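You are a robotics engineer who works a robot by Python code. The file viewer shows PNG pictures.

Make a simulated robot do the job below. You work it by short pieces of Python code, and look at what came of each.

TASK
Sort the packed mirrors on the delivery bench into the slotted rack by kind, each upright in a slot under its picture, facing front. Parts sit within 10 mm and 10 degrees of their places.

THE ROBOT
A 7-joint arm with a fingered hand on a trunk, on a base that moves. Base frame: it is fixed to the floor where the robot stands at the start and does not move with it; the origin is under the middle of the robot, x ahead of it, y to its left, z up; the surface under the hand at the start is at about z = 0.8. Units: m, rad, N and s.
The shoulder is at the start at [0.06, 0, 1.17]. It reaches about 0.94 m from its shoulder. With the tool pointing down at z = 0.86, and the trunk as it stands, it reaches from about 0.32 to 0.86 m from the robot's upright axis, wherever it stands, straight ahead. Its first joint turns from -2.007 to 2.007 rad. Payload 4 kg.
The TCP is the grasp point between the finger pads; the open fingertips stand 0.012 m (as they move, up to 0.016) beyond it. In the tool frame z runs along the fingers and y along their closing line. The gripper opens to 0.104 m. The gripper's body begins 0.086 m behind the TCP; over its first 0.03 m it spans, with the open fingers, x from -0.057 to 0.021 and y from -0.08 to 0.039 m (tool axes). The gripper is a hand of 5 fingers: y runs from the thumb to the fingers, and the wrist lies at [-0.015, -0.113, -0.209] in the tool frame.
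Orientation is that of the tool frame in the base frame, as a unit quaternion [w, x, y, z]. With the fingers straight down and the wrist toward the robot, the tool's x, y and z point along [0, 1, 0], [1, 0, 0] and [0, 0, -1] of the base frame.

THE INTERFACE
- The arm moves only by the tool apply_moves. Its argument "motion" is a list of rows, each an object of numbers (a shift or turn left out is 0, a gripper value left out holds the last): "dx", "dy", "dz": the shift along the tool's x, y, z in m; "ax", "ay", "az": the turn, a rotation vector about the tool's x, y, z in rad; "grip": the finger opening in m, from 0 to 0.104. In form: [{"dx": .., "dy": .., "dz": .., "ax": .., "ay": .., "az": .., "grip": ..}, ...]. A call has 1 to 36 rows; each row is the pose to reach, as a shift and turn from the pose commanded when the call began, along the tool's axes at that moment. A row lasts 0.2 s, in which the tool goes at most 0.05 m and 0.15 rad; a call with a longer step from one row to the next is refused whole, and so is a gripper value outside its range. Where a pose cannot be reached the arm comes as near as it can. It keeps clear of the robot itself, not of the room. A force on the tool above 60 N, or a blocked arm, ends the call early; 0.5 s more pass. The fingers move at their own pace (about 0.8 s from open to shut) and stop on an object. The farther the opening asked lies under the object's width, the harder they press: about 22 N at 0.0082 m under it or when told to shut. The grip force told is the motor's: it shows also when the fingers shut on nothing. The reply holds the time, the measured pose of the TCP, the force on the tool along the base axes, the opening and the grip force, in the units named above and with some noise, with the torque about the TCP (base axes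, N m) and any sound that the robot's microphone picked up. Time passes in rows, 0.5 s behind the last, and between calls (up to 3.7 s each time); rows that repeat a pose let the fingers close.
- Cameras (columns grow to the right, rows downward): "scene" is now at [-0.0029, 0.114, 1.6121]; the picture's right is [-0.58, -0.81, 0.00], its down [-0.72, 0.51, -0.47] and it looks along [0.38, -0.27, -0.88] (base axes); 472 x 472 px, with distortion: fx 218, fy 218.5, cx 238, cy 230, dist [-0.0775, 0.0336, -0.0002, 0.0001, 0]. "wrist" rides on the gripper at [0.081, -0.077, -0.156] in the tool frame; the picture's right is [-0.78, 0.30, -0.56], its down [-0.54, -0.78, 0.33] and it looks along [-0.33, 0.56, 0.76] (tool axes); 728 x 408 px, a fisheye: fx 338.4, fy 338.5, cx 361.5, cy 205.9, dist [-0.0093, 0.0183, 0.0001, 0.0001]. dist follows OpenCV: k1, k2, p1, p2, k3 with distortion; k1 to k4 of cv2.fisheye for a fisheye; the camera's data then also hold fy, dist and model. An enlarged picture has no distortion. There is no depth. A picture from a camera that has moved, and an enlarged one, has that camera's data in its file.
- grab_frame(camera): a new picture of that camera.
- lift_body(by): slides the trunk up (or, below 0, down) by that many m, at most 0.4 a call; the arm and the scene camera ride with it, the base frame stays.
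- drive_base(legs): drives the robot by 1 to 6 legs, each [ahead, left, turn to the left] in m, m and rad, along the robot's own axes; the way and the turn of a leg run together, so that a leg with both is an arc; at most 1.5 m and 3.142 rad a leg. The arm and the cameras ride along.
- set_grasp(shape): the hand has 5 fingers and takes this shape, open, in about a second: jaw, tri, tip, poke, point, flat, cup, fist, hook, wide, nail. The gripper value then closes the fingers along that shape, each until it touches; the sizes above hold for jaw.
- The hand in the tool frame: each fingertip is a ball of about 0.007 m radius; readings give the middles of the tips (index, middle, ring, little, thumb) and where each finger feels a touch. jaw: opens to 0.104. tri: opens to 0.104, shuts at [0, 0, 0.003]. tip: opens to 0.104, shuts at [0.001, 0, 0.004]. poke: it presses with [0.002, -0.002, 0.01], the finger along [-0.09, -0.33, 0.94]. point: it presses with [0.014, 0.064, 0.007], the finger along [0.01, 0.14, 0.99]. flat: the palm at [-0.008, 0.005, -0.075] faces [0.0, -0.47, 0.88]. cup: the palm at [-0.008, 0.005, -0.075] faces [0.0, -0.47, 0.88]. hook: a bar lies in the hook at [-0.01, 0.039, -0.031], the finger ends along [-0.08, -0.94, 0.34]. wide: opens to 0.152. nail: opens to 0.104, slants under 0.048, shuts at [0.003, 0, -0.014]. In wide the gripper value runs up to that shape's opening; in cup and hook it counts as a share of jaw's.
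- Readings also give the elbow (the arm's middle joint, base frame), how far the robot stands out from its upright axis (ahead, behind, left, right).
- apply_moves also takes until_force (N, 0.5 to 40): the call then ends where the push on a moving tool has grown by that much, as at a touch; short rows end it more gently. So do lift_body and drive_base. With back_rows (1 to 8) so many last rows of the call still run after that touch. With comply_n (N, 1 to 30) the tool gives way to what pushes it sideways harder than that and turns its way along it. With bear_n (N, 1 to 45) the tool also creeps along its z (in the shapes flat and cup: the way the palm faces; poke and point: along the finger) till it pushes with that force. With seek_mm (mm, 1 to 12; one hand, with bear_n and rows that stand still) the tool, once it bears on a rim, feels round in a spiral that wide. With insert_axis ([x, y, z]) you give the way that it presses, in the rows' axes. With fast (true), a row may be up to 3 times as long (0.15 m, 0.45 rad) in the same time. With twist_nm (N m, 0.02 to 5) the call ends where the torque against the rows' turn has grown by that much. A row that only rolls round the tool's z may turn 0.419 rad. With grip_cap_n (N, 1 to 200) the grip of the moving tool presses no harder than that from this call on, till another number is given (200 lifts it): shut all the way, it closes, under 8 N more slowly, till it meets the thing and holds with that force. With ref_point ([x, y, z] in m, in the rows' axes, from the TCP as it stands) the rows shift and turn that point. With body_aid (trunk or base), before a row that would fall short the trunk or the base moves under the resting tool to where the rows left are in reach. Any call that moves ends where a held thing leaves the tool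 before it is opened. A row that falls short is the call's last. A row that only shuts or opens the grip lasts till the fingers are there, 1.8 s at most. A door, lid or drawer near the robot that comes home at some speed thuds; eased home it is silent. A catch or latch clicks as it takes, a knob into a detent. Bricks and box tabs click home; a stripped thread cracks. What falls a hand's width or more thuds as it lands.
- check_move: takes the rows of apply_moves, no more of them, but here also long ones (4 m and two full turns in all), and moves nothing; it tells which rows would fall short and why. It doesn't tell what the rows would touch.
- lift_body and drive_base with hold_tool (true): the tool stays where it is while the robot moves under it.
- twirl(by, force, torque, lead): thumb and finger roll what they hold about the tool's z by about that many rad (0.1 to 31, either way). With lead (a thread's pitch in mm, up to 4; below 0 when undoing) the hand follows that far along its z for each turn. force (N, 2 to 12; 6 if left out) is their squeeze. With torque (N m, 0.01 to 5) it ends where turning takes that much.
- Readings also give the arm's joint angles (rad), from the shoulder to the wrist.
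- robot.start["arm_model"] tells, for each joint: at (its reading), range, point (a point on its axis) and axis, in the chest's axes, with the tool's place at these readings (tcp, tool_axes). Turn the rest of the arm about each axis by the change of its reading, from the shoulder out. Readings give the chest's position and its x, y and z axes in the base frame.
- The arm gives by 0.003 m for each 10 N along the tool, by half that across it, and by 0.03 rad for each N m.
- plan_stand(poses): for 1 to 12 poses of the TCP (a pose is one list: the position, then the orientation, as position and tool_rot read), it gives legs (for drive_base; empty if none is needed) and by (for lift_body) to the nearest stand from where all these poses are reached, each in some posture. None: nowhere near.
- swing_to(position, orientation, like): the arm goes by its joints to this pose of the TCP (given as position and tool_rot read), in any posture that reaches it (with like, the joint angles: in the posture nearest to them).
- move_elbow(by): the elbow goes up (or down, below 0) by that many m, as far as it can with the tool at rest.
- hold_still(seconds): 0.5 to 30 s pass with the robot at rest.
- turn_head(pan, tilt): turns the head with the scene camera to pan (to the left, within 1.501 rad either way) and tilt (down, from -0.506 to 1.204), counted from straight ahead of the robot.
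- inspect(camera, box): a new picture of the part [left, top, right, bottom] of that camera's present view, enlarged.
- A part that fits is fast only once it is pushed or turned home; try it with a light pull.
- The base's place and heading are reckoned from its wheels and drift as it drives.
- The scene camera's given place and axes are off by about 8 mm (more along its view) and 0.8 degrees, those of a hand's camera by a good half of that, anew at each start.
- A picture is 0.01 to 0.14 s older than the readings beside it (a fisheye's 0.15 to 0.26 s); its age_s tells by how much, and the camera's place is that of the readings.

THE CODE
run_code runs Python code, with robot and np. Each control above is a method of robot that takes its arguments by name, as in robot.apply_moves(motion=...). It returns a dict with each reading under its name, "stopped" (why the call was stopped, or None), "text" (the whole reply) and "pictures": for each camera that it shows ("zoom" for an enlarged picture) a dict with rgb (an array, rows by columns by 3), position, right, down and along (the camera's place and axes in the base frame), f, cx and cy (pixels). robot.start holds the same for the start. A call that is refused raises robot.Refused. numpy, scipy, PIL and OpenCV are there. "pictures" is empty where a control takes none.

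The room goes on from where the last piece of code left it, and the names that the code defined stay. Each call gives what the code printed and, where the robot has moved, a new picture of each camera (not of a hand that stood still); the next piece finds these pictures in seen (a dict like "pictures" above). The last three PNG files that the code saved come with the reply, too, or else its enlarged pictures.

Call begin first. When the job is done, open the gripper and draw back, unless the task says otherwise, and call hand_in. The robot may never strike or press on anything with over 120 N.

Request:
begin()

```text
The code runs in /workdir/runs/start0.
t: 0.0
position: [0.4432, 0.1466, 1.2377]
tool_rot: [0.0, 0.707, 0.707, 0.0]
contact_force: [0.1, 0.0, 0.2]
ft_torque: [-0.02, -0.01, -0.02]
width: 0.1037
grip_force: 0.2
shape: jaw
fingertips: [[0.0057, 0.0581, 0.003], [-0.0106, 0.0588, 0.0032], [-0.0278, 0.0583, -0.0001], [-0.0427, 0.0569, -0.0196], [0.0005, -0.0585, 0.0018]]
joint angles: [-0.426, -0.127, 0.023, 1.897, -0.365, 0.81, 0.627]
elbow: [0.0228, -0.0178, 1.5178]
trunk travel left (down, up): [-0.75, 0.24]
robot x, y, heading: [-0.0055, 0.0033, 0.001]
stands out: [0.519, 0.276, 0.276, 0.276]
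chest position: [0.0009, 0.0011, 1.1701]
chest axes: [[1.0, 0.0, -0.0005], [0.0, 1.0, -0.0009], [0.0005, 0.0009, 1.0]]
head pan, tilt: [-0.621, 1.084]
at 0 s; pictures: scene, wrist
```

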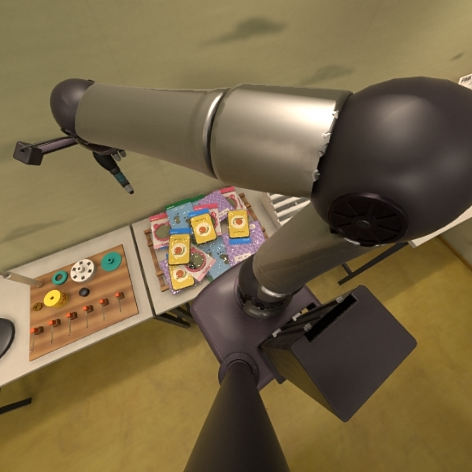

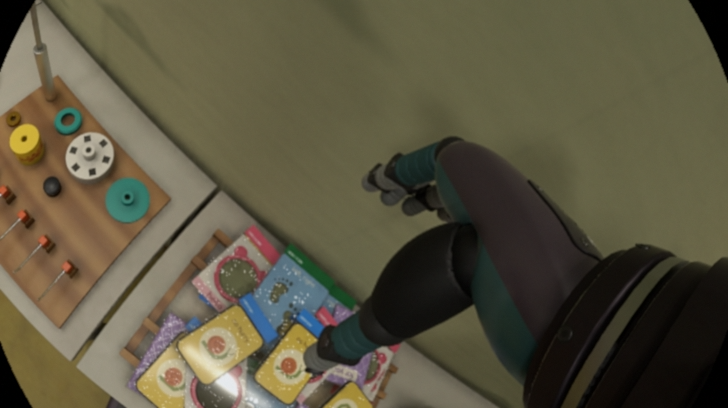

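```python
print(robot.start.keys())
print(robot.start['arm_model'])
print(robot.start['text'])
for k,v in robot.start['pictures'].items():
    print(k,{a:(b if a!='rgb' else b.shape) for a,b in v.items()})
r=robot.inspect(camera='scene',box=[130,170,290,330])
print(r['text'])
r=robot.inspect(camera='scene',box=[230,130,390,290])
```

```text
dict_keys(['stopped', 'text', 't', 'position', 'tool_rot', 'contact_force', 'ft_torque', 'width', 'grip_force', 'shape', 'fingertips', 'joint angles', 'elbow', 'trunk travel left (down, up)', 'robot x, y, heading', 'stands out', 'chest position', 'chest axes', 'head pan, tilt', 'pictures', 'arm_model'])
{'at': [-0.42656, -0.12706, 0.02217, 1.89752, -0.36547, 0.80931, 0.62675], 'range': [[-1.95477, 1.95477], [-0.31416, 2.70526], [-2.56563, 2.56563], [0.03491, 2.6529], [-2.86234, 2.86234], [-2.00713, 2.00713], [-3.00197, 3.00197]], 'point': [[0.0594, -0.0009, -0.0999], [0.0594, -0.001, 0.0001], [0.0472, -0.0066, 0.1043], [0.0188, -0.0197, 0.3473], [0.1177, 0.0279, 0.3252], [0.328, 0.129, 0.2782], [0.3702, 0.1291, 0.2223]], 'axis': [[0.0005, 0.0009, -1.0], [-0.4138, 0.9104, 0.0006], [-0.1159, -0.0533, 0.9918], [-0.4337, 0.901, -0.0023], [0.8835, 0.4248, -0.1975], [-0.4683, 0.8102, -0.3525], [0.6022, 0.0008, -0.7983]], 'slides': [False, False, False, False, False, False, False], 'tcp': [0.4416, 0.1442, 0.069], 'tool_axes': [[-0.0001, 1.0, 0.0009], [1.0, 0.0001, 0.0005], [0.0005, 0.0009, -1.0]]}
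t: 0.0
position: [0.4432, 0.1466, 1.2377]
tool_rot: [0.0, 0.707, 0.707, 0.0]
contact_force: [0.1, 0.0, 0.2]
ft_torque: [-0.02, -0.01, -0.02]
width: 0.1037
grip_force: 0.2
shape: jaw
fingertips: [[0.0057, 0.0581, 0.003], [-0.0106, 0.0588, 0.0032], [-0.0278, 0.0583, -0.0001], [-0.0427, 0.0569, -0.0196], [0.0005, -0.0585, 0.0018]]
joint angles: [-0.426, -0.127, 0.023, 1.897, -0.365, 0.81, 0.627]
elbow: [0.0228, -0.0178, 1.5178]
trunk travel left (down, up): [-0.75, 0.24]
robot x, y, heading: [-0.0055, 0.0033, 0.001]
stands out: [0.519, 0.276, 0.276, 0.276]
chest position: [0.0009, 0.0011, 1.1701]
chest axes: [[1.0, 0.0, -0.0005], [0.0, 1.0, -0.0009], [0.0005, 0.0009, 1.0]]
head pan, tilt: [-0.621, 1.084]
scene {'position': array([-0.0029,  0.114 ,  1.6121]), 'right': array([-0.5815, -0.8136,  0.001 ]), 'down': array([-0.7192,  0.5135, -0.468 ]), 'along': array([ 0.3802, -0.2729, -0.8837]), 'f': 218.0, 'cx': 238.0, 'cy': 230.0, 'fy': 218.5, 'dist': array([-0.0775,  0.0336, -0.0002,  0.0001,  0.    ]), 'model': 'radial', 'age_s': 0.034, 'rgb': (472, 472, 3)}
wrist {'position': array([0.365 , 0.2269, 1.3958]), 'right': array([ 0.2952, -0.7754,  0.5582]), 'down': array([-0.7768, -0.535 , -0.3324]), 'along': array([ 0.5563, -0.3354, -0.7603]), 'f': 338.4, 'cx': 361.5, 'cy': 205.9, 'fy': 338.5, 'dist': array([-0.0093,  0.0183,  0.0001,  0.0001]), 'model': 'fisheye', 'age_s': 0.187, 'rgb': (408, 728, 3)}
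2.87 times; it has an f, cx and cy of its own
at 0 s; pictures: 002_zoom.png, 003_zoom.png
```

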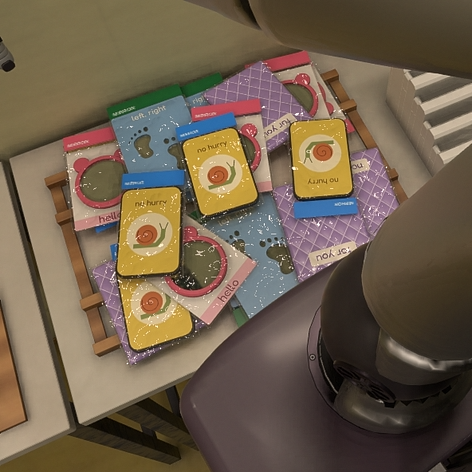

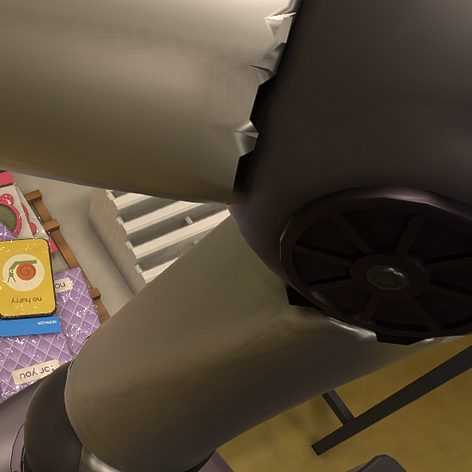

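```python
from PIL import Image
import cv2, os
def save(p,name):
    Image.fromarray(p['rgb']).save(name)
ims=[]
for pan,tilt in [(0.6,0.6),(0,0.6),(-1.4,0.6)]:
    r=robot.turn_head(pan=pan,tilt=tilt)
    print(r['text'][-200:])
    p=r['pictures'].get('scene') or robot.grab_frame(camera='scene')['pictures']['scene']
    ims.append(p['rgb'])
Image.fromarray(np.hstack(ims)).save('pano.png')
```

```text
.0033, 0.001]
stands out: [0.519, 0.276, 0.284, 0.276]
chest position: [0.0009, 0.0012, 1.1701]
chest axes: [[1.0, 0.0, -0.0005], [0.0, 1.0, -0.0009], [0.0005, 0.0009, 1.0]]
head pan, tilt: [0.6, 0.6]
.0033, 0.001]
stands out: [0.519, 0.276, 0.276, 0.276]
chest position: [0.0009, 0.0011, 1.1701]
chest axes: [[1.0, 0.0, -0.0005], [0.0, 1.0, -0.0009], [0.0005, 0.0009, 1.0]]
head pan, tilt: [0.0, 0.6]
33, 0.001]
stands out: [0.519, 0.276, 0.276, 0.276]
chest position: [0.0009, 0.0011, 1.1701]
chest axes: [[1.0, 0.0, -0.0005], [0.0, 1.0, -0.0008], [0.0005, 0.0008, 1.0]]
head pan, tilt: [-1.398, 0.6]
at 5 s; pictures: scene, wrist, pano.png
```

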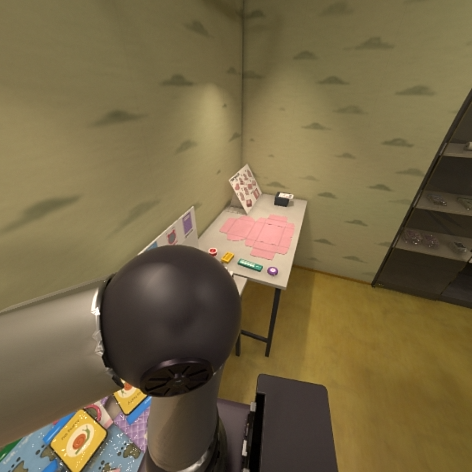

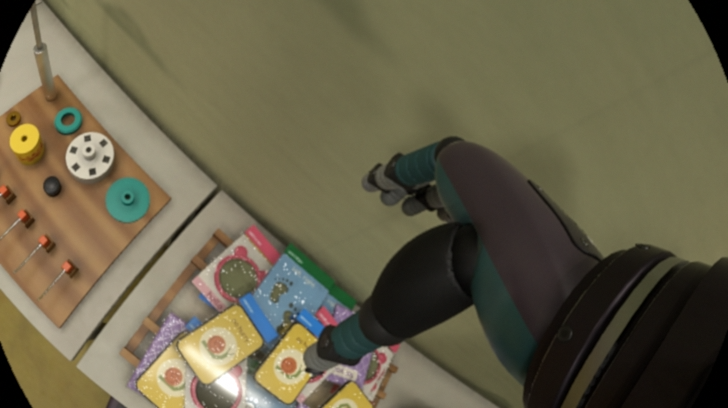

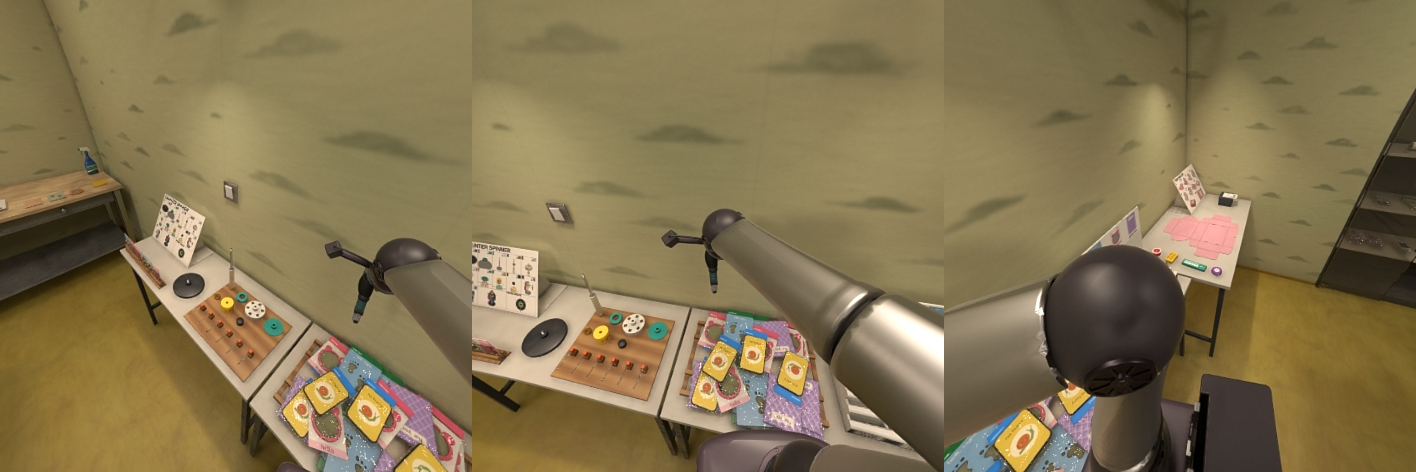

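```python
from scipy.spatial.transform import Rotation as Rot
np.set_printoptions(precision=4,suppress=True,linewidth=160)
def q2R(q): return Rot.from_quat([q[1],q[2],q[3],q[0]]).as_matrix()
def R2q(R):
    q=Rot.from_matrix(R).as_quat(); return [float(q[3]),float(q[0]),float(q[1]),float(q[2])]
def Kof(p): return np.array([[p['f'],0,p['cx']],[0,p.get('fy',p['f']),p['cy']],[0,0,1.]])
def camR(p): return np.stack([p['right'],p['down'],p['along']],1)
def rays(p,uv):
    uv=np.array(uv,float).reshape(-1,1,2); K=Kof(p)
    m=p.get('model'); d=p.get('dist')
    if d is None: n=(uv[:,0]-[p['cx'],p['cy']])/[K[0,0],K[1,1]]
    elif m=='fisheye': n=cv2.fisheye.undistortPoints(uv,K,np.array(d,float))[:,0]
    else: n=cv2.undistortPointsIter(uv,K,np.array(d,float),None,None,(3,50,1e-9))[:,0]
    v=np.c_[n,np.ones(len(n))]@camR(p).T
    return v/np.linalg.norm(v,axis=1,keepdims=True)
def onz(p,uv,z):
    v=rays(p,uv); t=(z-p['position'][2])/v[:,2]
    return p['position']+v*t[:,None]
def proj(p,P):
    P=np.array(P,float).reshape(-1,3); c=(P-p['position'])@camR(p); K=Kof(p)
    m=p.get('model'); d=p.get('dist')
    if d is None: return c[:,:2]/c[:,2:]*[K[0,0],K[1,1]]+[p['cx'],p['cy']]
    if m=='fisheye':
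        rr=np.hypot(c[:,0],c[:,1])+1e-12; th=np.arctan2(rr,c[:,2])
        td=th*(1+d[0]*th**2+d[1]*th**4+d[2]*th**6+d[3]*th**8)
        return np.c_[K[0,0]*td*c[:,0]/rr+p['cx'],K[1,1]*td*c[:,1]/rr+p['cy']]
    x=c[:,0]/c[:,2];y=c[:,1]/c[:,2];r2=x*x+y*y
    k=1+d[0]*r2+d[1]*r2**2+d[4]*r2**3
    xd=x*k+2*d[2]*x*y+d[3]*(r2+2*x*x); yd=y*k+d[2]*(r2+2*y*y)+2*d[3]*x*y
    return np.c_[K[0,0]*xd+p['cx'],K[1,1]*yd+p['cy']]
def tri(obs):
    A=np.zeros((3,3));b=np.zeros(3);L=[]
    for p,uv in obs:
        v=rays(p,[uv])[0];M=np.eye(3)-np.outer(v,v);A+=M;b+=M@p['position'];L.append((M,p['position']))
    X=np.linalg.solve(A,b)
    return X,[float(np.linalg.norm(M@(X-o))) for M,o in L]
s0=robot.start['pictures']['scene']; w0=robot.start['pictures']['wrist']
print(onz(s0,[(131,224),(155,315),(265,193),(145,232),(163,291),(243,192),(270,196),(278,222)],0.8))
print(tri([(s0,(131,224)),(w0,(219,190))]))
print(tri([(s0,(155,315)),(w0,(78,365))]))
print(tri([(s0,(111,261)),(w0,(127,198))]))
print(tri([(s0,(203,228)),(w0,(289,364))]))
print(tri([(s0,(179,249)),(w0,(219,345))]))
```

```text
[[ 0.641   0.2251  0.8   ]
 [ 0.2404  0.3019  0.8   ]
 [ 0.4315 -0.3518  0.8   ]
 [ 0.5683  0.1905  0.8   ]
 [ 0.3002  0.2391  0.8   ]
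 [ 0.4954 -0.2719  0.8   ]
 [ 0.4048 -0.3598  0.8   ]
 [ 0.278  -0.2998  0.8   ]]
(array([0.6596, 0.2403, 0.7712]), [0.011933219377526304, 0.011933219377526292])
(array([0.2425, 0.3105, 0.7907]), [0.006366963010103102, 0.006366963010103055])
(array([0.5283, 0.3723, 0.8011]), [0.012715257300043515, 0.012715257300043477])
(array([ 0.4153, -0.0073,  0.8359]), [0.009155991811296397, 0.009155991811296466])
(array([0.3931, 0.1168, 0.8345]), [0.008809622926234386, 0.008809622926234367])
at 5 s; pictures: none, as the robot has not moved
```

```python
S={'last':robot.start}
def upd(r):
    if 'position' in r and 'tool_rot' in r: S['last']=r
    return r
def pose():
    r=S['last']; return np.array(r['position'],float),q2R(r['tool_rot'])
def brief(r):
    print('t',r.get('t'),'pos',np.array(r['position']),'q',np.array(r['tool_rot']),'F',r['contact_force'],'w',r['width'],'gf',r['grip_force'],'stop',r['stopped'])
def rows_to(wps,step=0.04,astep=0.13,p0=None,R0=None):
    if p0 is None: p0,R0=pose()
    rows=[];pc,Rc=p0,R0
    for wp in wps:
        p1=np.array(wp[0],float); R1=wp[1] if len(wp)>1 and wp[1] is not None else Rc
        g=wp[2] if len(wp)>2 else None
        rv=Rot.from_matrix(Rc.T@R1).as_rotvec()
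        n=max(1,int(np.ceil(max(np.linalg.norm(p1-pc)/step,np.linalg.norm(rv)/astep)-1e-9)))
        for i in range(1,n+1):
            p=pc+(p1-pc)*i/n; R=Rc@Rot.from_rotvec(rv*i/n).as_matrix()
            d=R0.T@(p-p0); a=Rot.from_matrix(R0.T@R).as_rotvec()
            row=dict(zip(['dx','dy','dz','ax','ay','az'],[float(x) for x in np.r_[d,a]]))
            if g is not None: row['grip']=float(g)
            rows.append(row)
        pc,Rc=p1,R1
    return rows
def chk(p,R=None):
    p0,R0=pose(); R=R0 if R is None else R
    rows=rows_to([(p,R)],step=0.1,astep=0.3)
    return robot.check_move(motion=rows)['text']
def go(p,R=None,g=None,step=0.04,astep=0.13,quiet=False,**kw):
    p0,R0=pose(); R=R0 if R is None else R
    while True:
        rows=rows_to([(p,R,g)],step,astep)
        if len(rows)<=36:
            r=upd(robot.apply_moves(motion=rows,**kw)); break
        r=upd(robot.apply_moves(motion=rows[:30],**kw))
        if r['stopped']: break
    if not quiet or r['stopped']: brief(r)
    return r
RD=np.array([[0,1,0],[1,0,0],[0,0,-1.]]).T
def Rz(a): return Rot.from_rotvec([0,0,np.radians(a)]).as_matrix()
def Ry(a): return Rot.from_rotvec([0,np.radians(a),0]).as_matrix()
def Rx(a): return Rot.from_rotvec([np.radians(a),0,0]).as_matrix()
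upd(robot.turn_head(pan=-0.5,tilt=0.9))
print(chk([0.36,-0.15,1.27],Rz(-35)@RD))
r=go([0.36,-0.15,1.27],Rz(-35)@RD)
print(r['text'])
```

```text
would fall short: row 2, 3, 4 (row 2: joint 2 at its end (1 is at the shoulder); short by 0.035 m and 0.07 rad; another posture of the arm reaches the last pose; with body_aid the robot looks for a place from which the rows are in reach)
fingertips at the last pose, as now bent (base frame): [[0.41, -0.18, 1.267], [0.401, -0.195, 1.266], [0.391, -0.209, 1.27], [0.381, -0.22, 1.289], [0.311, -0.118, 1.268]]
t 8.1 pos [0.4114 0.0264 1.2499] q [-0.001  0.788  0.615  0.   ] F [0.1, 0.1, -0.5] w 0.1037 gf 0.1 stop None
t: 8.1
position: [0.4114, 0.0264, 1.2499]
tool_rot: [-0.001, 0.788, 0.615, 0.0]
contact_force: [0.1, 0.1, -0.5]
ft_torque: [0.01, 0.0, -0.02]
width: 0.1037
grip_force: 0.1
shape: jaw
fingertips: [[0.0057, 0.0581, 0.003], [-0.0106, 0.0588, 0.0032], [-0.0278, 0.0583, -0.0001], [-0.0427, 0.0569, -0.0196], [0.0005, -0.0585, 0.0018]]
joint angles: [-0.297, -0.312, -0.105, 2.007, -0.375, 0.878, 0.59]
elbow: [-0.0419, -0.0305, 1.5051]
out of reach, approached as far as the arm can: row 4 (row 4: joint 2 at its end (1 is at the shoulder); short by 0.03 m and 0.052 rad)
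joints allow a turn about the tool's z of: [2.094, 0.0]
trunk travel left (down, up): [-0.75, 0.24]
robot x, y, heading: [-0.0055, 0.0033, 0.001]
stands out: [0.485, 0.276, 0.276, 0.276]
chest position: [0.0007, 0.0008, 1.1701]
chest axes: [[1.0, 0.0, -0.0003], [0.0, 1.0, -0.0006], [0.0003, 0.0006, 1.0]]
head pan, tilt: [-0.501, 0.901]
at 8 s; pictures: scene, wrist
```

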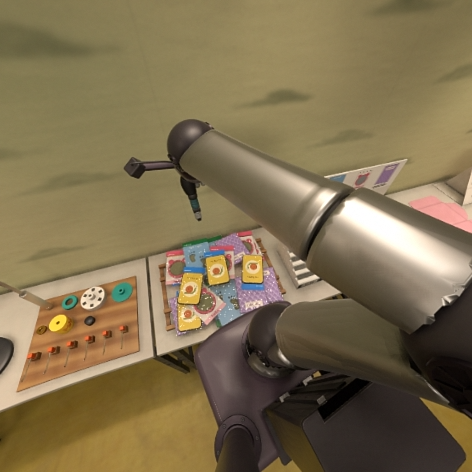

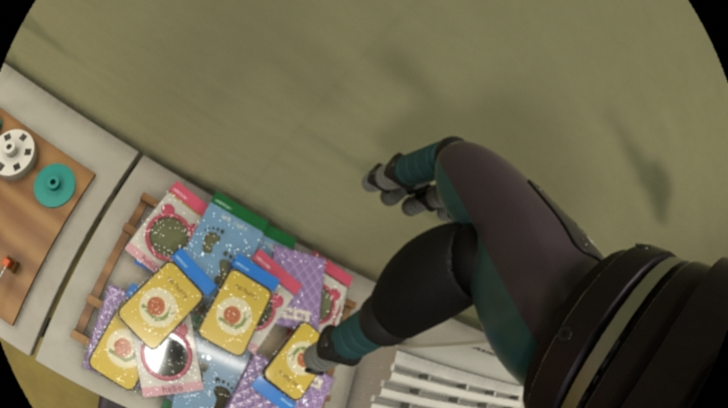

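```python
AM=robot.start['arm_model']
q0=np.array(AM['at']);JP=np.array(AM['point']);JA=np.array(AM['axis']);JA/=np.linalg.norm(JA,axis=1,keepdims=True);JR=np.array(AM['range'])
TCP0=np.array(AM['tcp']);TA0=np.array(AM['tool_axes']).T
def fk(q,full=False):
    R=np.eye(3);t=np.zeros(3);pts=[];axs=[]
    for i in range(7):
        pts.append(R@JP[i]+t);axs.append(R@JA[i])
        Ri=Rot.from_rotvec(JA[i]*(q[i]-q0[i])).as_matrix()
        t=t+R@(JP[i]-Ri@JP[i]);R=R@Ri
    p=R@TCP0+t;Rt=R@TA0
    return (p,Rt,np.array(pts),np.array(axs)) if full else (p,Rt)
def chest():
    r=S['last']; return np.array(r['chest position']),np.array(r['chest axes']).T
cp,cR=chest(); p,R=fk(np.array(S['last']['joint angles'])); print(cp+cR@p,R2q(cR@R))
r=upd(robot.lift_body(by=0.2,hold_tool=True));brief(r)
Rv=Rz(-50)@Ry(15)@RD
print(chk([0.28,-0.3,1.25],Rv))
```

```text
[0.4112 0.025  1.2502] [-0.0007733982402189118, 0.7882708400857992, 0.6153277189137564, 0.0005318477072108475]
t 11.7 pos [0.4113 0.0263 1.2492] q [ 0.     0.79   0.613 -0.001] F [0.5, 0.7, 0.7] w 0.1035 gf 0.1 stop None
every row is in reach
fingertips at the last pose, as now bent (base frame): [[0.321, -0.34, 1.233], [0.308, -0.351, 1.232], [0.296, -0.363, 1.235], [0.286, -0.375, 1.254], [0.243, -0.258, 1.264]]
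at 12 s; pictures: scene, wrist
```

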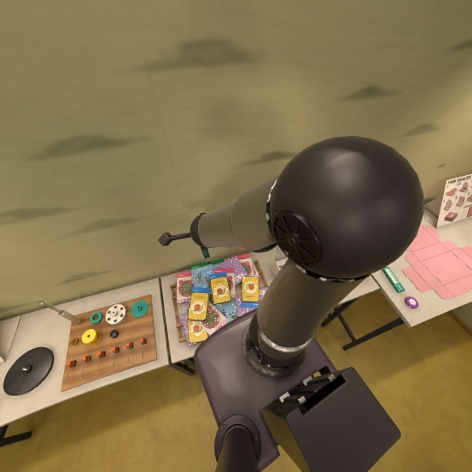

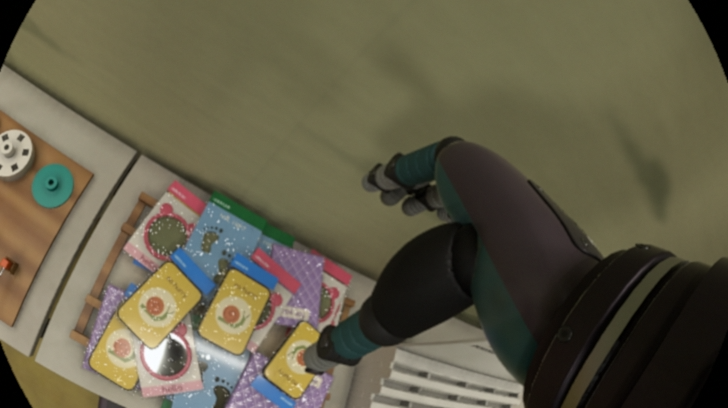

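```python
r=go([0.28,-0.3,1.25],Rv)
print(r['text'])
```

```text
t 14.1 pos [ 0.2809 -0.3016  1.2521] q [-0.126  0.931  0.34  -0.044] F [-0.4, 0.4, 0.8] w 0.1035 gf 0.1 stop None
t: 14.1
position: [0.2809, -0.3016, 1.2521]
tool_rot: [-0.126, 0.931, 0.34, -0.044]
contact_force: [-0.4, 0.4, 0.8]
ft_torque: [-0.03, -0.03, -0.01]
width: 0.1035
grip_force: 0.1
shape: jaw
fingertips: [[0.0057, 0.0581, 0.003], [-0.0106, 0.0588, 0.0032], [-0.0278, 0.0583, -0.0001], [-0.0427, 0.0569, -0.0196], [0.0005, -0.0585, 0.0018]]
joint angles: [0.34, 0.215, -0.721, 2.122, 0.417, 0.515, -0.483]
elbow: [0.1307, -0.0267, 1.7123]
joints allow a turn about the tool's z of: [3.491, -3.491]
trunk travel left (down, up): [-0.95, 0.04]
robot x, y, heading: [-0.0055, 0.0033, 0.001]
stands out: [0.336, 0.276, 0.276, 0.385]
chest position: [0.0014, 0.0001, 1.3694]
chest axes: [[1.0, 0.0, -0.0006], [0.0, 1.0, 0.0001], [0.0006, -0.0001, 1.0]]
head pan, tilt: [-0.501, 0.901]
at 14 s; pictures: scene, wrist
```

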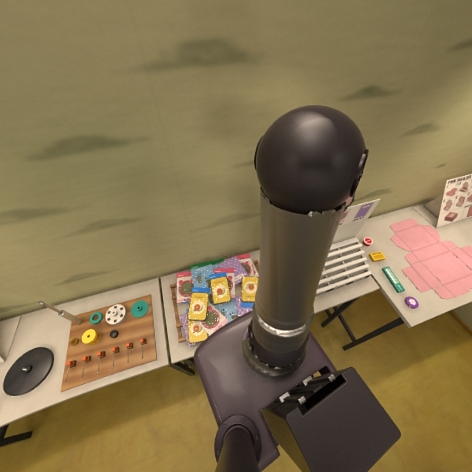

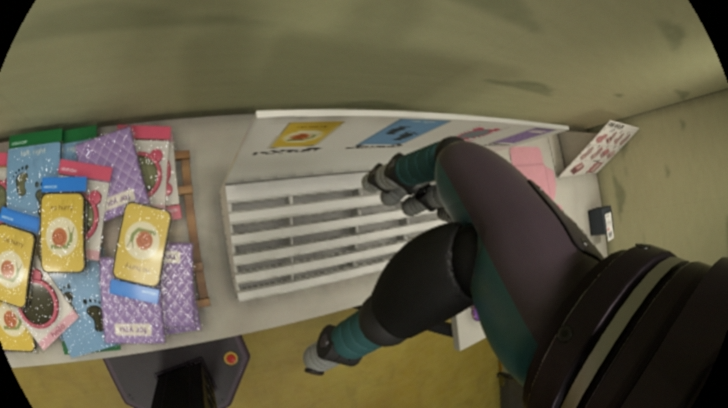

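```python
wA=seen['wrist']
zA=robot.inspect(camera='wrist',box=[210,100,450,310])['pictures']['zoom']
zB=robot.inspect(camera='wrist',box=[0,110,230,370])['pictures']['zoom']
print(zA['rgb'].shape,zB['rgb'].shape)
```

```text
(728, 728, 3) (728, 728, 3)
at 14 s; pictures: 020_zoom.png, 021_zoom.png
```

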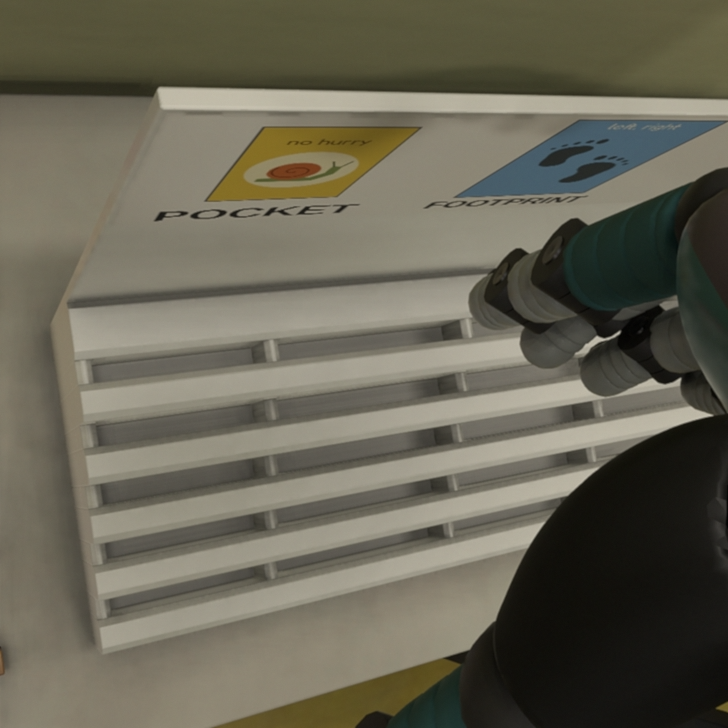

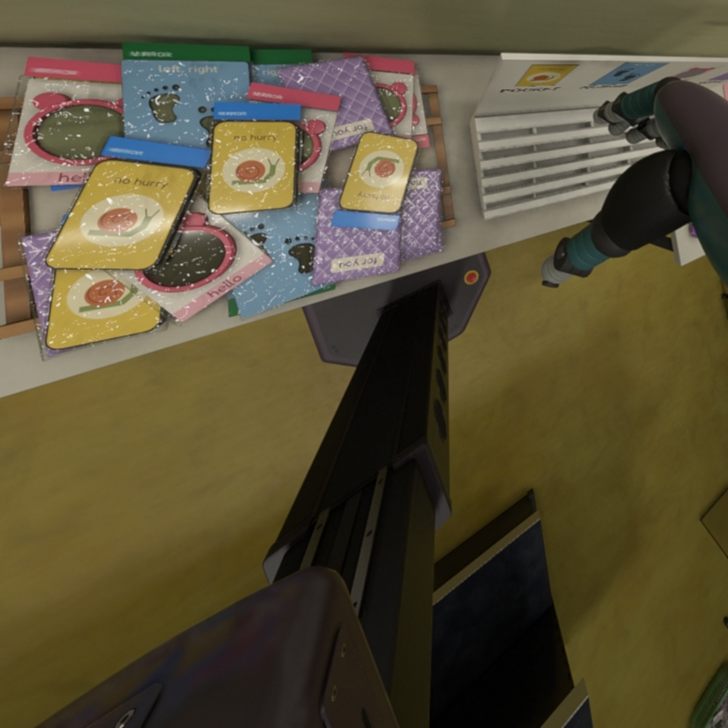

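```python
print(chk([0.2,-0.72,1.2],Rv))
r=go([0.2,-0.72,1.2],Rv)
```

```text
every row is in reach
fingertips at the last pose, as now bent (base frame): [[0.24, -0.759, 1.183], [0.228, -0.77, 1.182], [0.215, -0.782, 1.186], [0.206, -0.794, 1.205], [0.163, -0.676, 1.214]]
t 17.1 pos [ 0.2011 -0.7218  1.1998] q [-0.123  0.931  0.34  -0.047] F [0.5, 0.1, 0.2] w 0.1035 gf 0.0 stop None
at 17 s; pictures: scene, wrist
```

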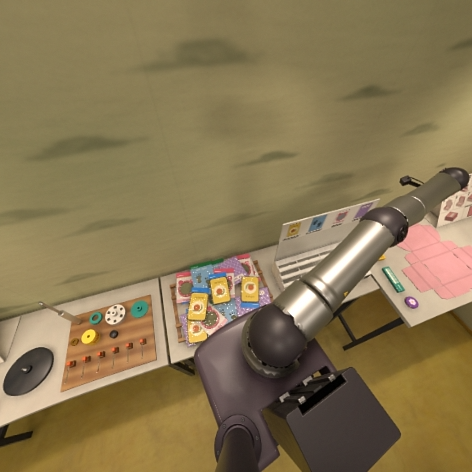

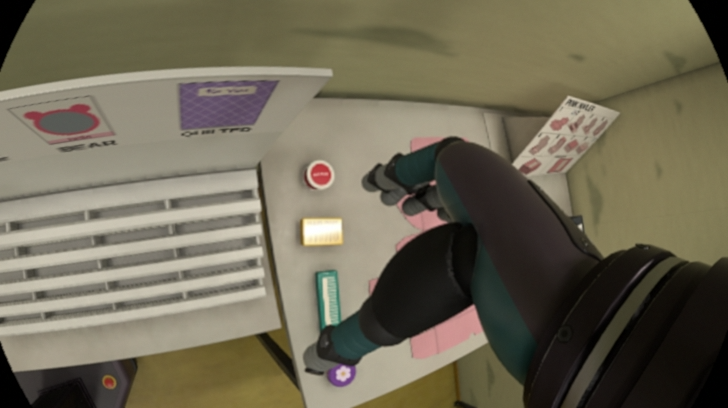

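```python
wB=seen['wrist']; sB=seen['scene']
zC=robot.inspect(camera='wrist',box=[90,120,310,340])['pictures']['zoom']
zD=robot.inspect(camera='scene',box=[168,245,278,355])['pictures']['zoom']
zE=robot.inspect(camera='scene',box=[262,205,352,295])['pictures']['zoom']
```

```text
at 17 s; pictures: 025_zoom.png, 026_zoom.png, 027_zoom.png
```

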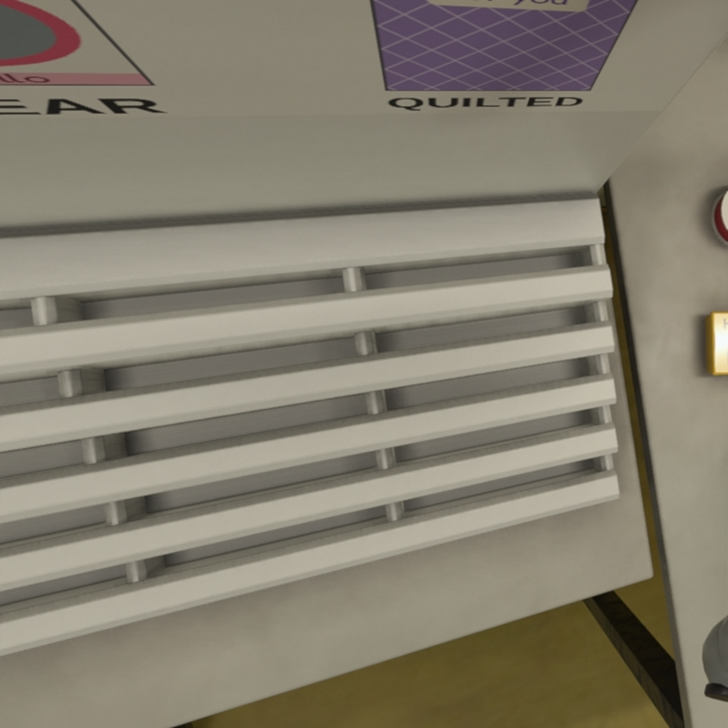

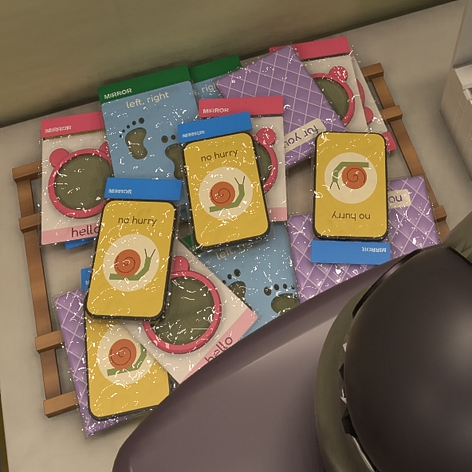

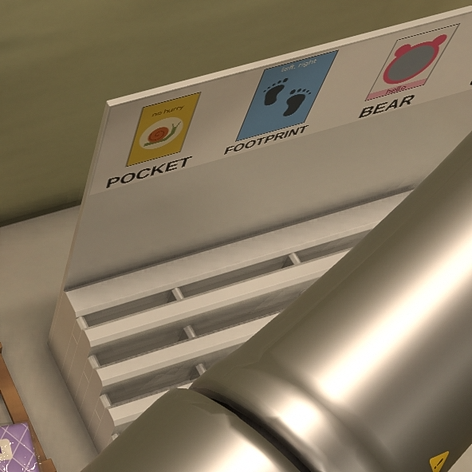

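```python
import time
print({a:(b if a!='rgb' else b.shape) for a,b in zA.items()})
print('board TL',tri([(zA,(160,108)),(zE,(108,105))]))
print('pic TL',tri([(zA,(262,127)),(zE,(142,106))]))
print('pic BL',tri([(zA,(205,201)),(zE,(126,166))]))
print('rack back-left top',tri([(zA,(69,308)),(zE,(65,291))]))
print('div1 row1',tri([(zA,(270,350)),(zE,(177,294))]))
print('div2 row1',tri([(zA,(465,328)),(zE,(293,258)),(zC,(42,310))]))
print('div2 row5',tri([(zA,(448,530)),(zC,(135,572))]))
print('div2 row3',tri([(zA,(455,433)),(zC,(92,449))]))
```

```text
{'position': array([ 0.3206, -0.2257,  1.4247]), 'right': array([-0.3143, -0.8321,  0.457 ]), 'down': array([-0.9486,  0.2945, -0.1161]), 'along': array([-0.038 , -0.47  , -0.8818]), 'f': 937.5, 'cx': 467.8, 'cy': 366.8, 'age_s': 0.204, 'rgb': (728, 728, 3)}
board TL (array([ 0.3955, -0.2921,  1.1904]), [0.002163530295615379, 0.0021635302956154144])
pic TL (array([ 0.39  , -0.3218,  1.1772]), [0.002532699463403509, 0.0025326994634036343])
pic BL (array([ 0.3897, -0.3223,  1.1011]), [0.003061767603506016, 0.003061767603505932])
rack back-left top (array([ 0.3904, -0.2904,  0.9267]), [0.0032150882184004436, 0.003215088218400587])
div1 row1 (array([ 0.3422, -0.3859,  0.913 ]), [0.003627240398135083, 0.003627240398135193])
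div2 row1 (array([ 0.3226, -0.508 ,  0.9141]), [0.0030791712730378687, 0.005593409062005363, 0.005605127564429964])
div2 row5 (array([ 0.1977, -0.4831,  0.8407]), [0.0029260677441873967, 0.002926067744187398])
div2 row3 (array([ 0.2623, -0.4946,  0.8757]), [0.0034352605306797687, 0.0034352605306796967])
at 17 s; pictures: none, as the robot has not moved
```

```python
import pickle
def zoom(P,half,cam='wrist',ref=None):
    ref=ref or robot.grab_frame(camera=cam)['pictures'][cam]
    u,v=proj(ref,P)[0];H,W=ref['rgb'].shape[:2]
    h=half
    u=np.clip(u,h,W-h);v=np.clip(v,h,H-h)
    r=robot.inspect(camera=cam,box=[int(u-h),int(v-h),int(u+h),int(v+h)])
    z=r['pictures']['zoom'];z['tp'],z['tR']=pose();z['wref']={k:ref[k] for k in ('position','right','down','along')}
    return z
def settle(s=0.5):
    return upd(robot.hold_still(seconds=s))
V=[]
r=go([0.25,-0.3,1.27],Rv)
r=go([0.36,-0.10,1.15],Rv);settle()
V.append(zoom([0.42,-0.0,0.83],170))
r=go([0.30,-0.2,1.10],Rz(-35)@Ry(15)@RD) if False else None
save(V[-1],'a.png')
```

```text
t 20.0 pos [ 0.2469 -0.2974  1.2693] q [-0.12   0.932  0.339 -0.043] F [0.3, 0.8, -0.6] w 0.1035 gf 0.1 stop None
t 22.4 pos [ 0.3637 -0.1018  1.1486] q [-0.121  0.932  0.339 -0.042] F [0.0, 0.1, 0.0] w 0.1035 gf 0.0 stop None
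at 23 s; pictures: scene, wrist, a.png
```

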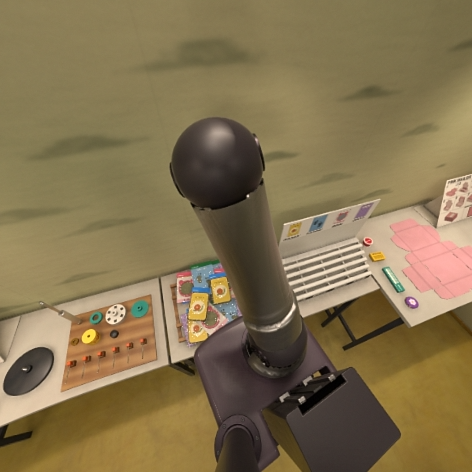

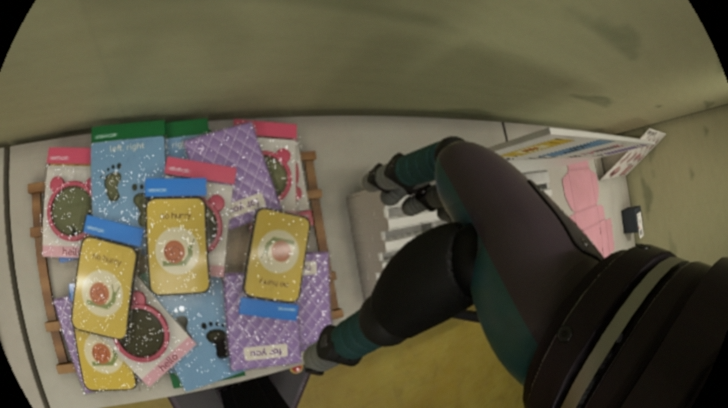

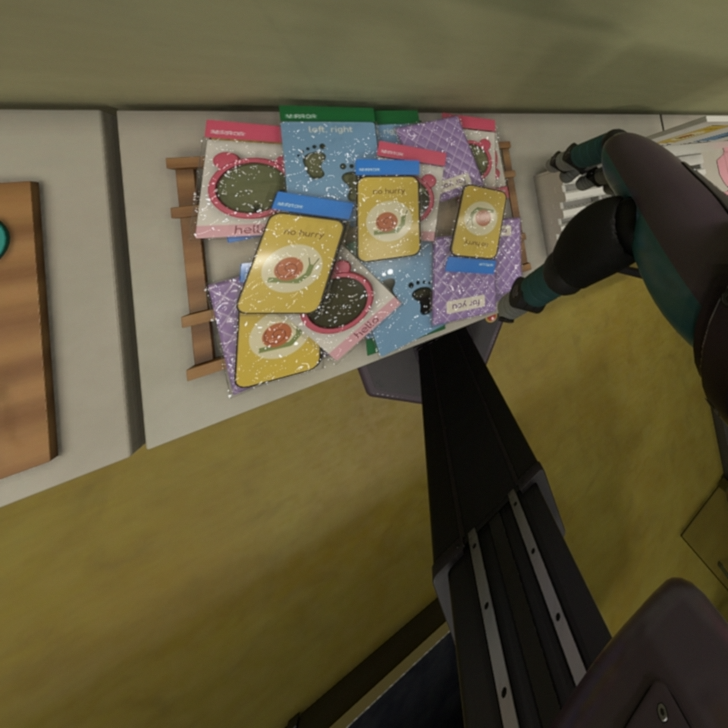

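```python
CT=np.array([0.081,-0.077,-0.156])
p_,R_=pose(); w=seen['wrist']
CRt=R_.T@camR(w); CTt=R_.T@(w['position']-p_); print(CRt,CTt)
def zoombox(Ps,cam='wrist',ref=None,m=3):
    ref=ref or robot.grab_frame(camera=cam)['pictures'][cam]
    uv=proj(ref,Ps);H,W=ref['rgb'].shape[:2]
    lo=np.clip(uv.min(0)-m,0,[W,H]);hi=np.clip(uv.max(0)+m,0,[W,H])
    r=robot.inspect(camera=cam,box=[int(lo[0]),int(lo[1]),int(hi[0]),int(hi[1])])
    z=r['pictures']['zoom'];z['tp'],z['tR']=pose();z['wref']={k:ref[k] for k in ('position','right','down','along')}
    return z
def around(c,h,hy=None):
    hy=hy or h
    return np.array(c)+np.array([[h,0,0],[-h,0,0],[0,hy,0],[0,-hy,0]])
def lookpose(tgt,R,dist,uv=(230,215)):
    fake=dict(w);fake['right'],fake['down'],fake['along']=(R@CRt).T
    v=rays(fake,[uv])[0]
    return np.array(tgt)-v*dist-R@CTt,v
V=[zoombox(around([0.42,-0.02,0.83],0.13))]
for R in [Rz(-50)@Ry(20)@RD,Rz(-10)@Ry(25)@RD,Rz(-90)@Ry(20)@RD,Rz(-10)@Rx(-15)@RD,Rz(-60)@Ry(0)@Rx(10)@RD,Rz(30)@Ry(5)@RD]:
    p,v=lookpose([0.42,-0.02,0.83],R,0.38);print(p,v,p+R@np.array([-0.015,-0.113,-0.209]),chk(p,R)[:100])
save(V[-1],'a.png')
```

```text
[[-0.7757 -0.5346 -0.3355]
 [ 0.2953 -0.7773  0.5555]
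 [-0.5578  0.3319  0.7608]] [ 0.0808 -0.0765 -0.1563]
[ 0.3684 -0.0663  1.0364] [ 0.0042 -0.052  -0.9986] [ 0.3346 -0.0494  1.2715] every row is in reach
fingertips at the last pose, as now bent (base frame): [[0.407, -0.102, 1.015]
[ 0.428  -0.0918  1.0354] [-0.0493 -0.022  -0.9985] [ 0.4115 -0.1041  1.2726] every row is in reach
fingertips at the last pose, as now bent (base frame): [[0.479, -0.094, 1.009]
[ 0.3507 -0.0223  1.0364] [-0.0302 -0.0425 -0.9986] [0.3357 0.0124 1.2715] every row is in reach
fingertips at the last pose, as now bent (base frame): [[0.356, -0.075, 1.015]
[ 0.3497 -0.0244  1.0361] [ 0.3291 -0.3305 -0.8846] [0.2453 0.0342 1.2418] every row is in reach
fingertips at the last pose, as now bent (base frame): [[0.407, -0.028, 1.033]
[ 0.2974 -0.0118  1.0098] [ 0.3039 -0.2651 -0.9151] [0.1967 0.0606 1.213 ] would fall short: row 2 (row 2: the arm would meet the robot's body; short by 0.015 m and 0.035 rad;
[ 0.4103 -0.1056  1.03  ] [ 0.2745  0.1236 -0.9536] [ 0.3361 -0.1658  1.248 ] every row is in reach
fingertips at the last pose, as now bent (base frame): [[0.456, -0.071, 1.023]
at 23 s; pictures: scene, wrist, a.png
```

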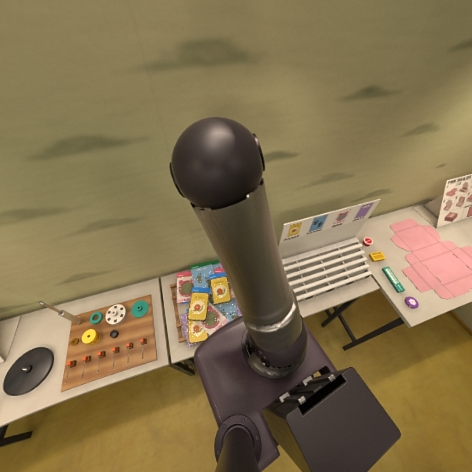

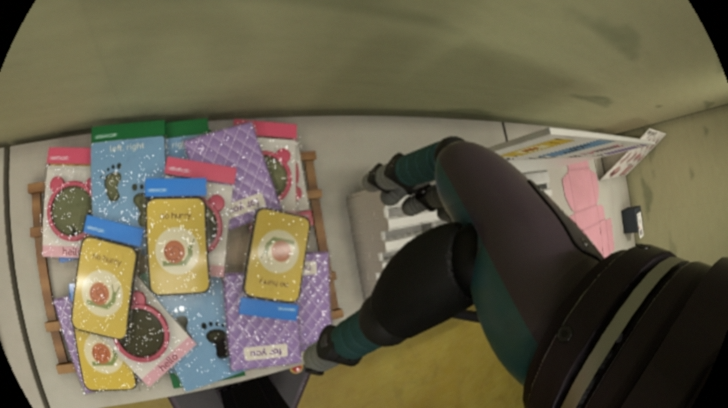

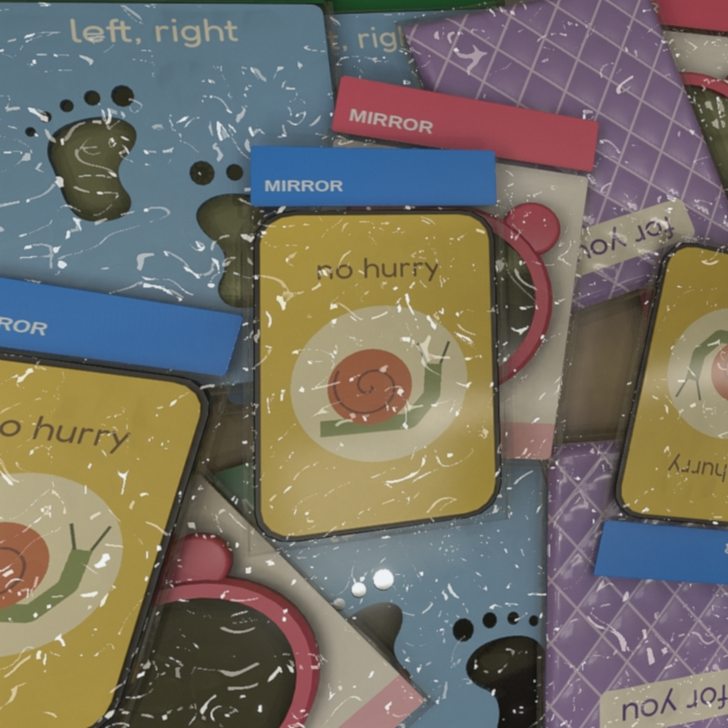

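```python
V=[zoombox(around([0.42,-0.02,0.83],0.17))]
for R in [Rz(-90)@Ry(20)@RD,Rz(-50)@Ry(20)@RD,Rz(-10)@Ry(25)@RD,Rz(30)@Ry(5)@RD,Rz(-10)@Rx(-15)@RD]:
    p,v=lookpose([0.42,-0.02,0.83],R,0.40)
    r=go(p,R);r=settle(0.6)
    print(r['joint angles'],r['elbow'])
    V.append(zoombox(around([0.42,-0.02,0.83],0.16)))
save(V[2],'a.png');save(V[4],'b.png');save(V[5],'c.png')
```

```text
t 24.7 pos [ 0.3508 -0.0197  1.0578] q [-0.173  0.985  0.    -0.003] F [-0.5, 0.7, -0.3] w 0.1035 gf 0.1 stop None
[-0.606, 0.813, -0.592, 2.299, 0.625, 0.22, 1.112] [0.2695, 0.1438, 1.6105]
t 27.1 pos [ 0.3681 -0.0646  1.0561] q [-0.162  0.926  0.338 -0.058] F [-0.2, -0.2, 0.8] w 0.1035 gf 0.1 stop None
[-0.105, 0.719, -0.295, 2.3, 0.197, -0.08, 0.578] [0.2891, 0.0243, 1.6325]
t 30.3 pos [ 0.4284 -0.0924  1.0557] q [-0.166  0.75   0.625 -0.139] F [1.0, 0.1, -0.9] w 0.1035 gf 0.1 stop None
[0.365, 0.771, 0.089, 2.018, -0.243, 0.15, 0.106] [0.2856, -0.0841, 1.6224]
t 32.8 pos [ 0.4048 -0.1091  1.0483] q [-0.023  0.496  0.867 -0.038] F [-0.8, -1.0, -0.1] w 0.1035 gf 0.0 stop None
[1.152, 0.969, 0.648, 2.143, -0.841, -0.021, -0.473] [0.1794, -0.2636, 1.5677]
t 35.2 pos [ 0.344  -0.0161  1.0546] q [ 0.086  0.761  0.635 -0.097] F [0.4, -0.1, 0.1] w 0.1035 gf 0.1 stop None
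[0.061, 0.885, 0.262, 2.525, 0.648, -1.016, -0.431] [0.3324, -0.0145, 1.5909]
at 36 s; pictures: scene, wrist, a.png, b.png, c.png
```

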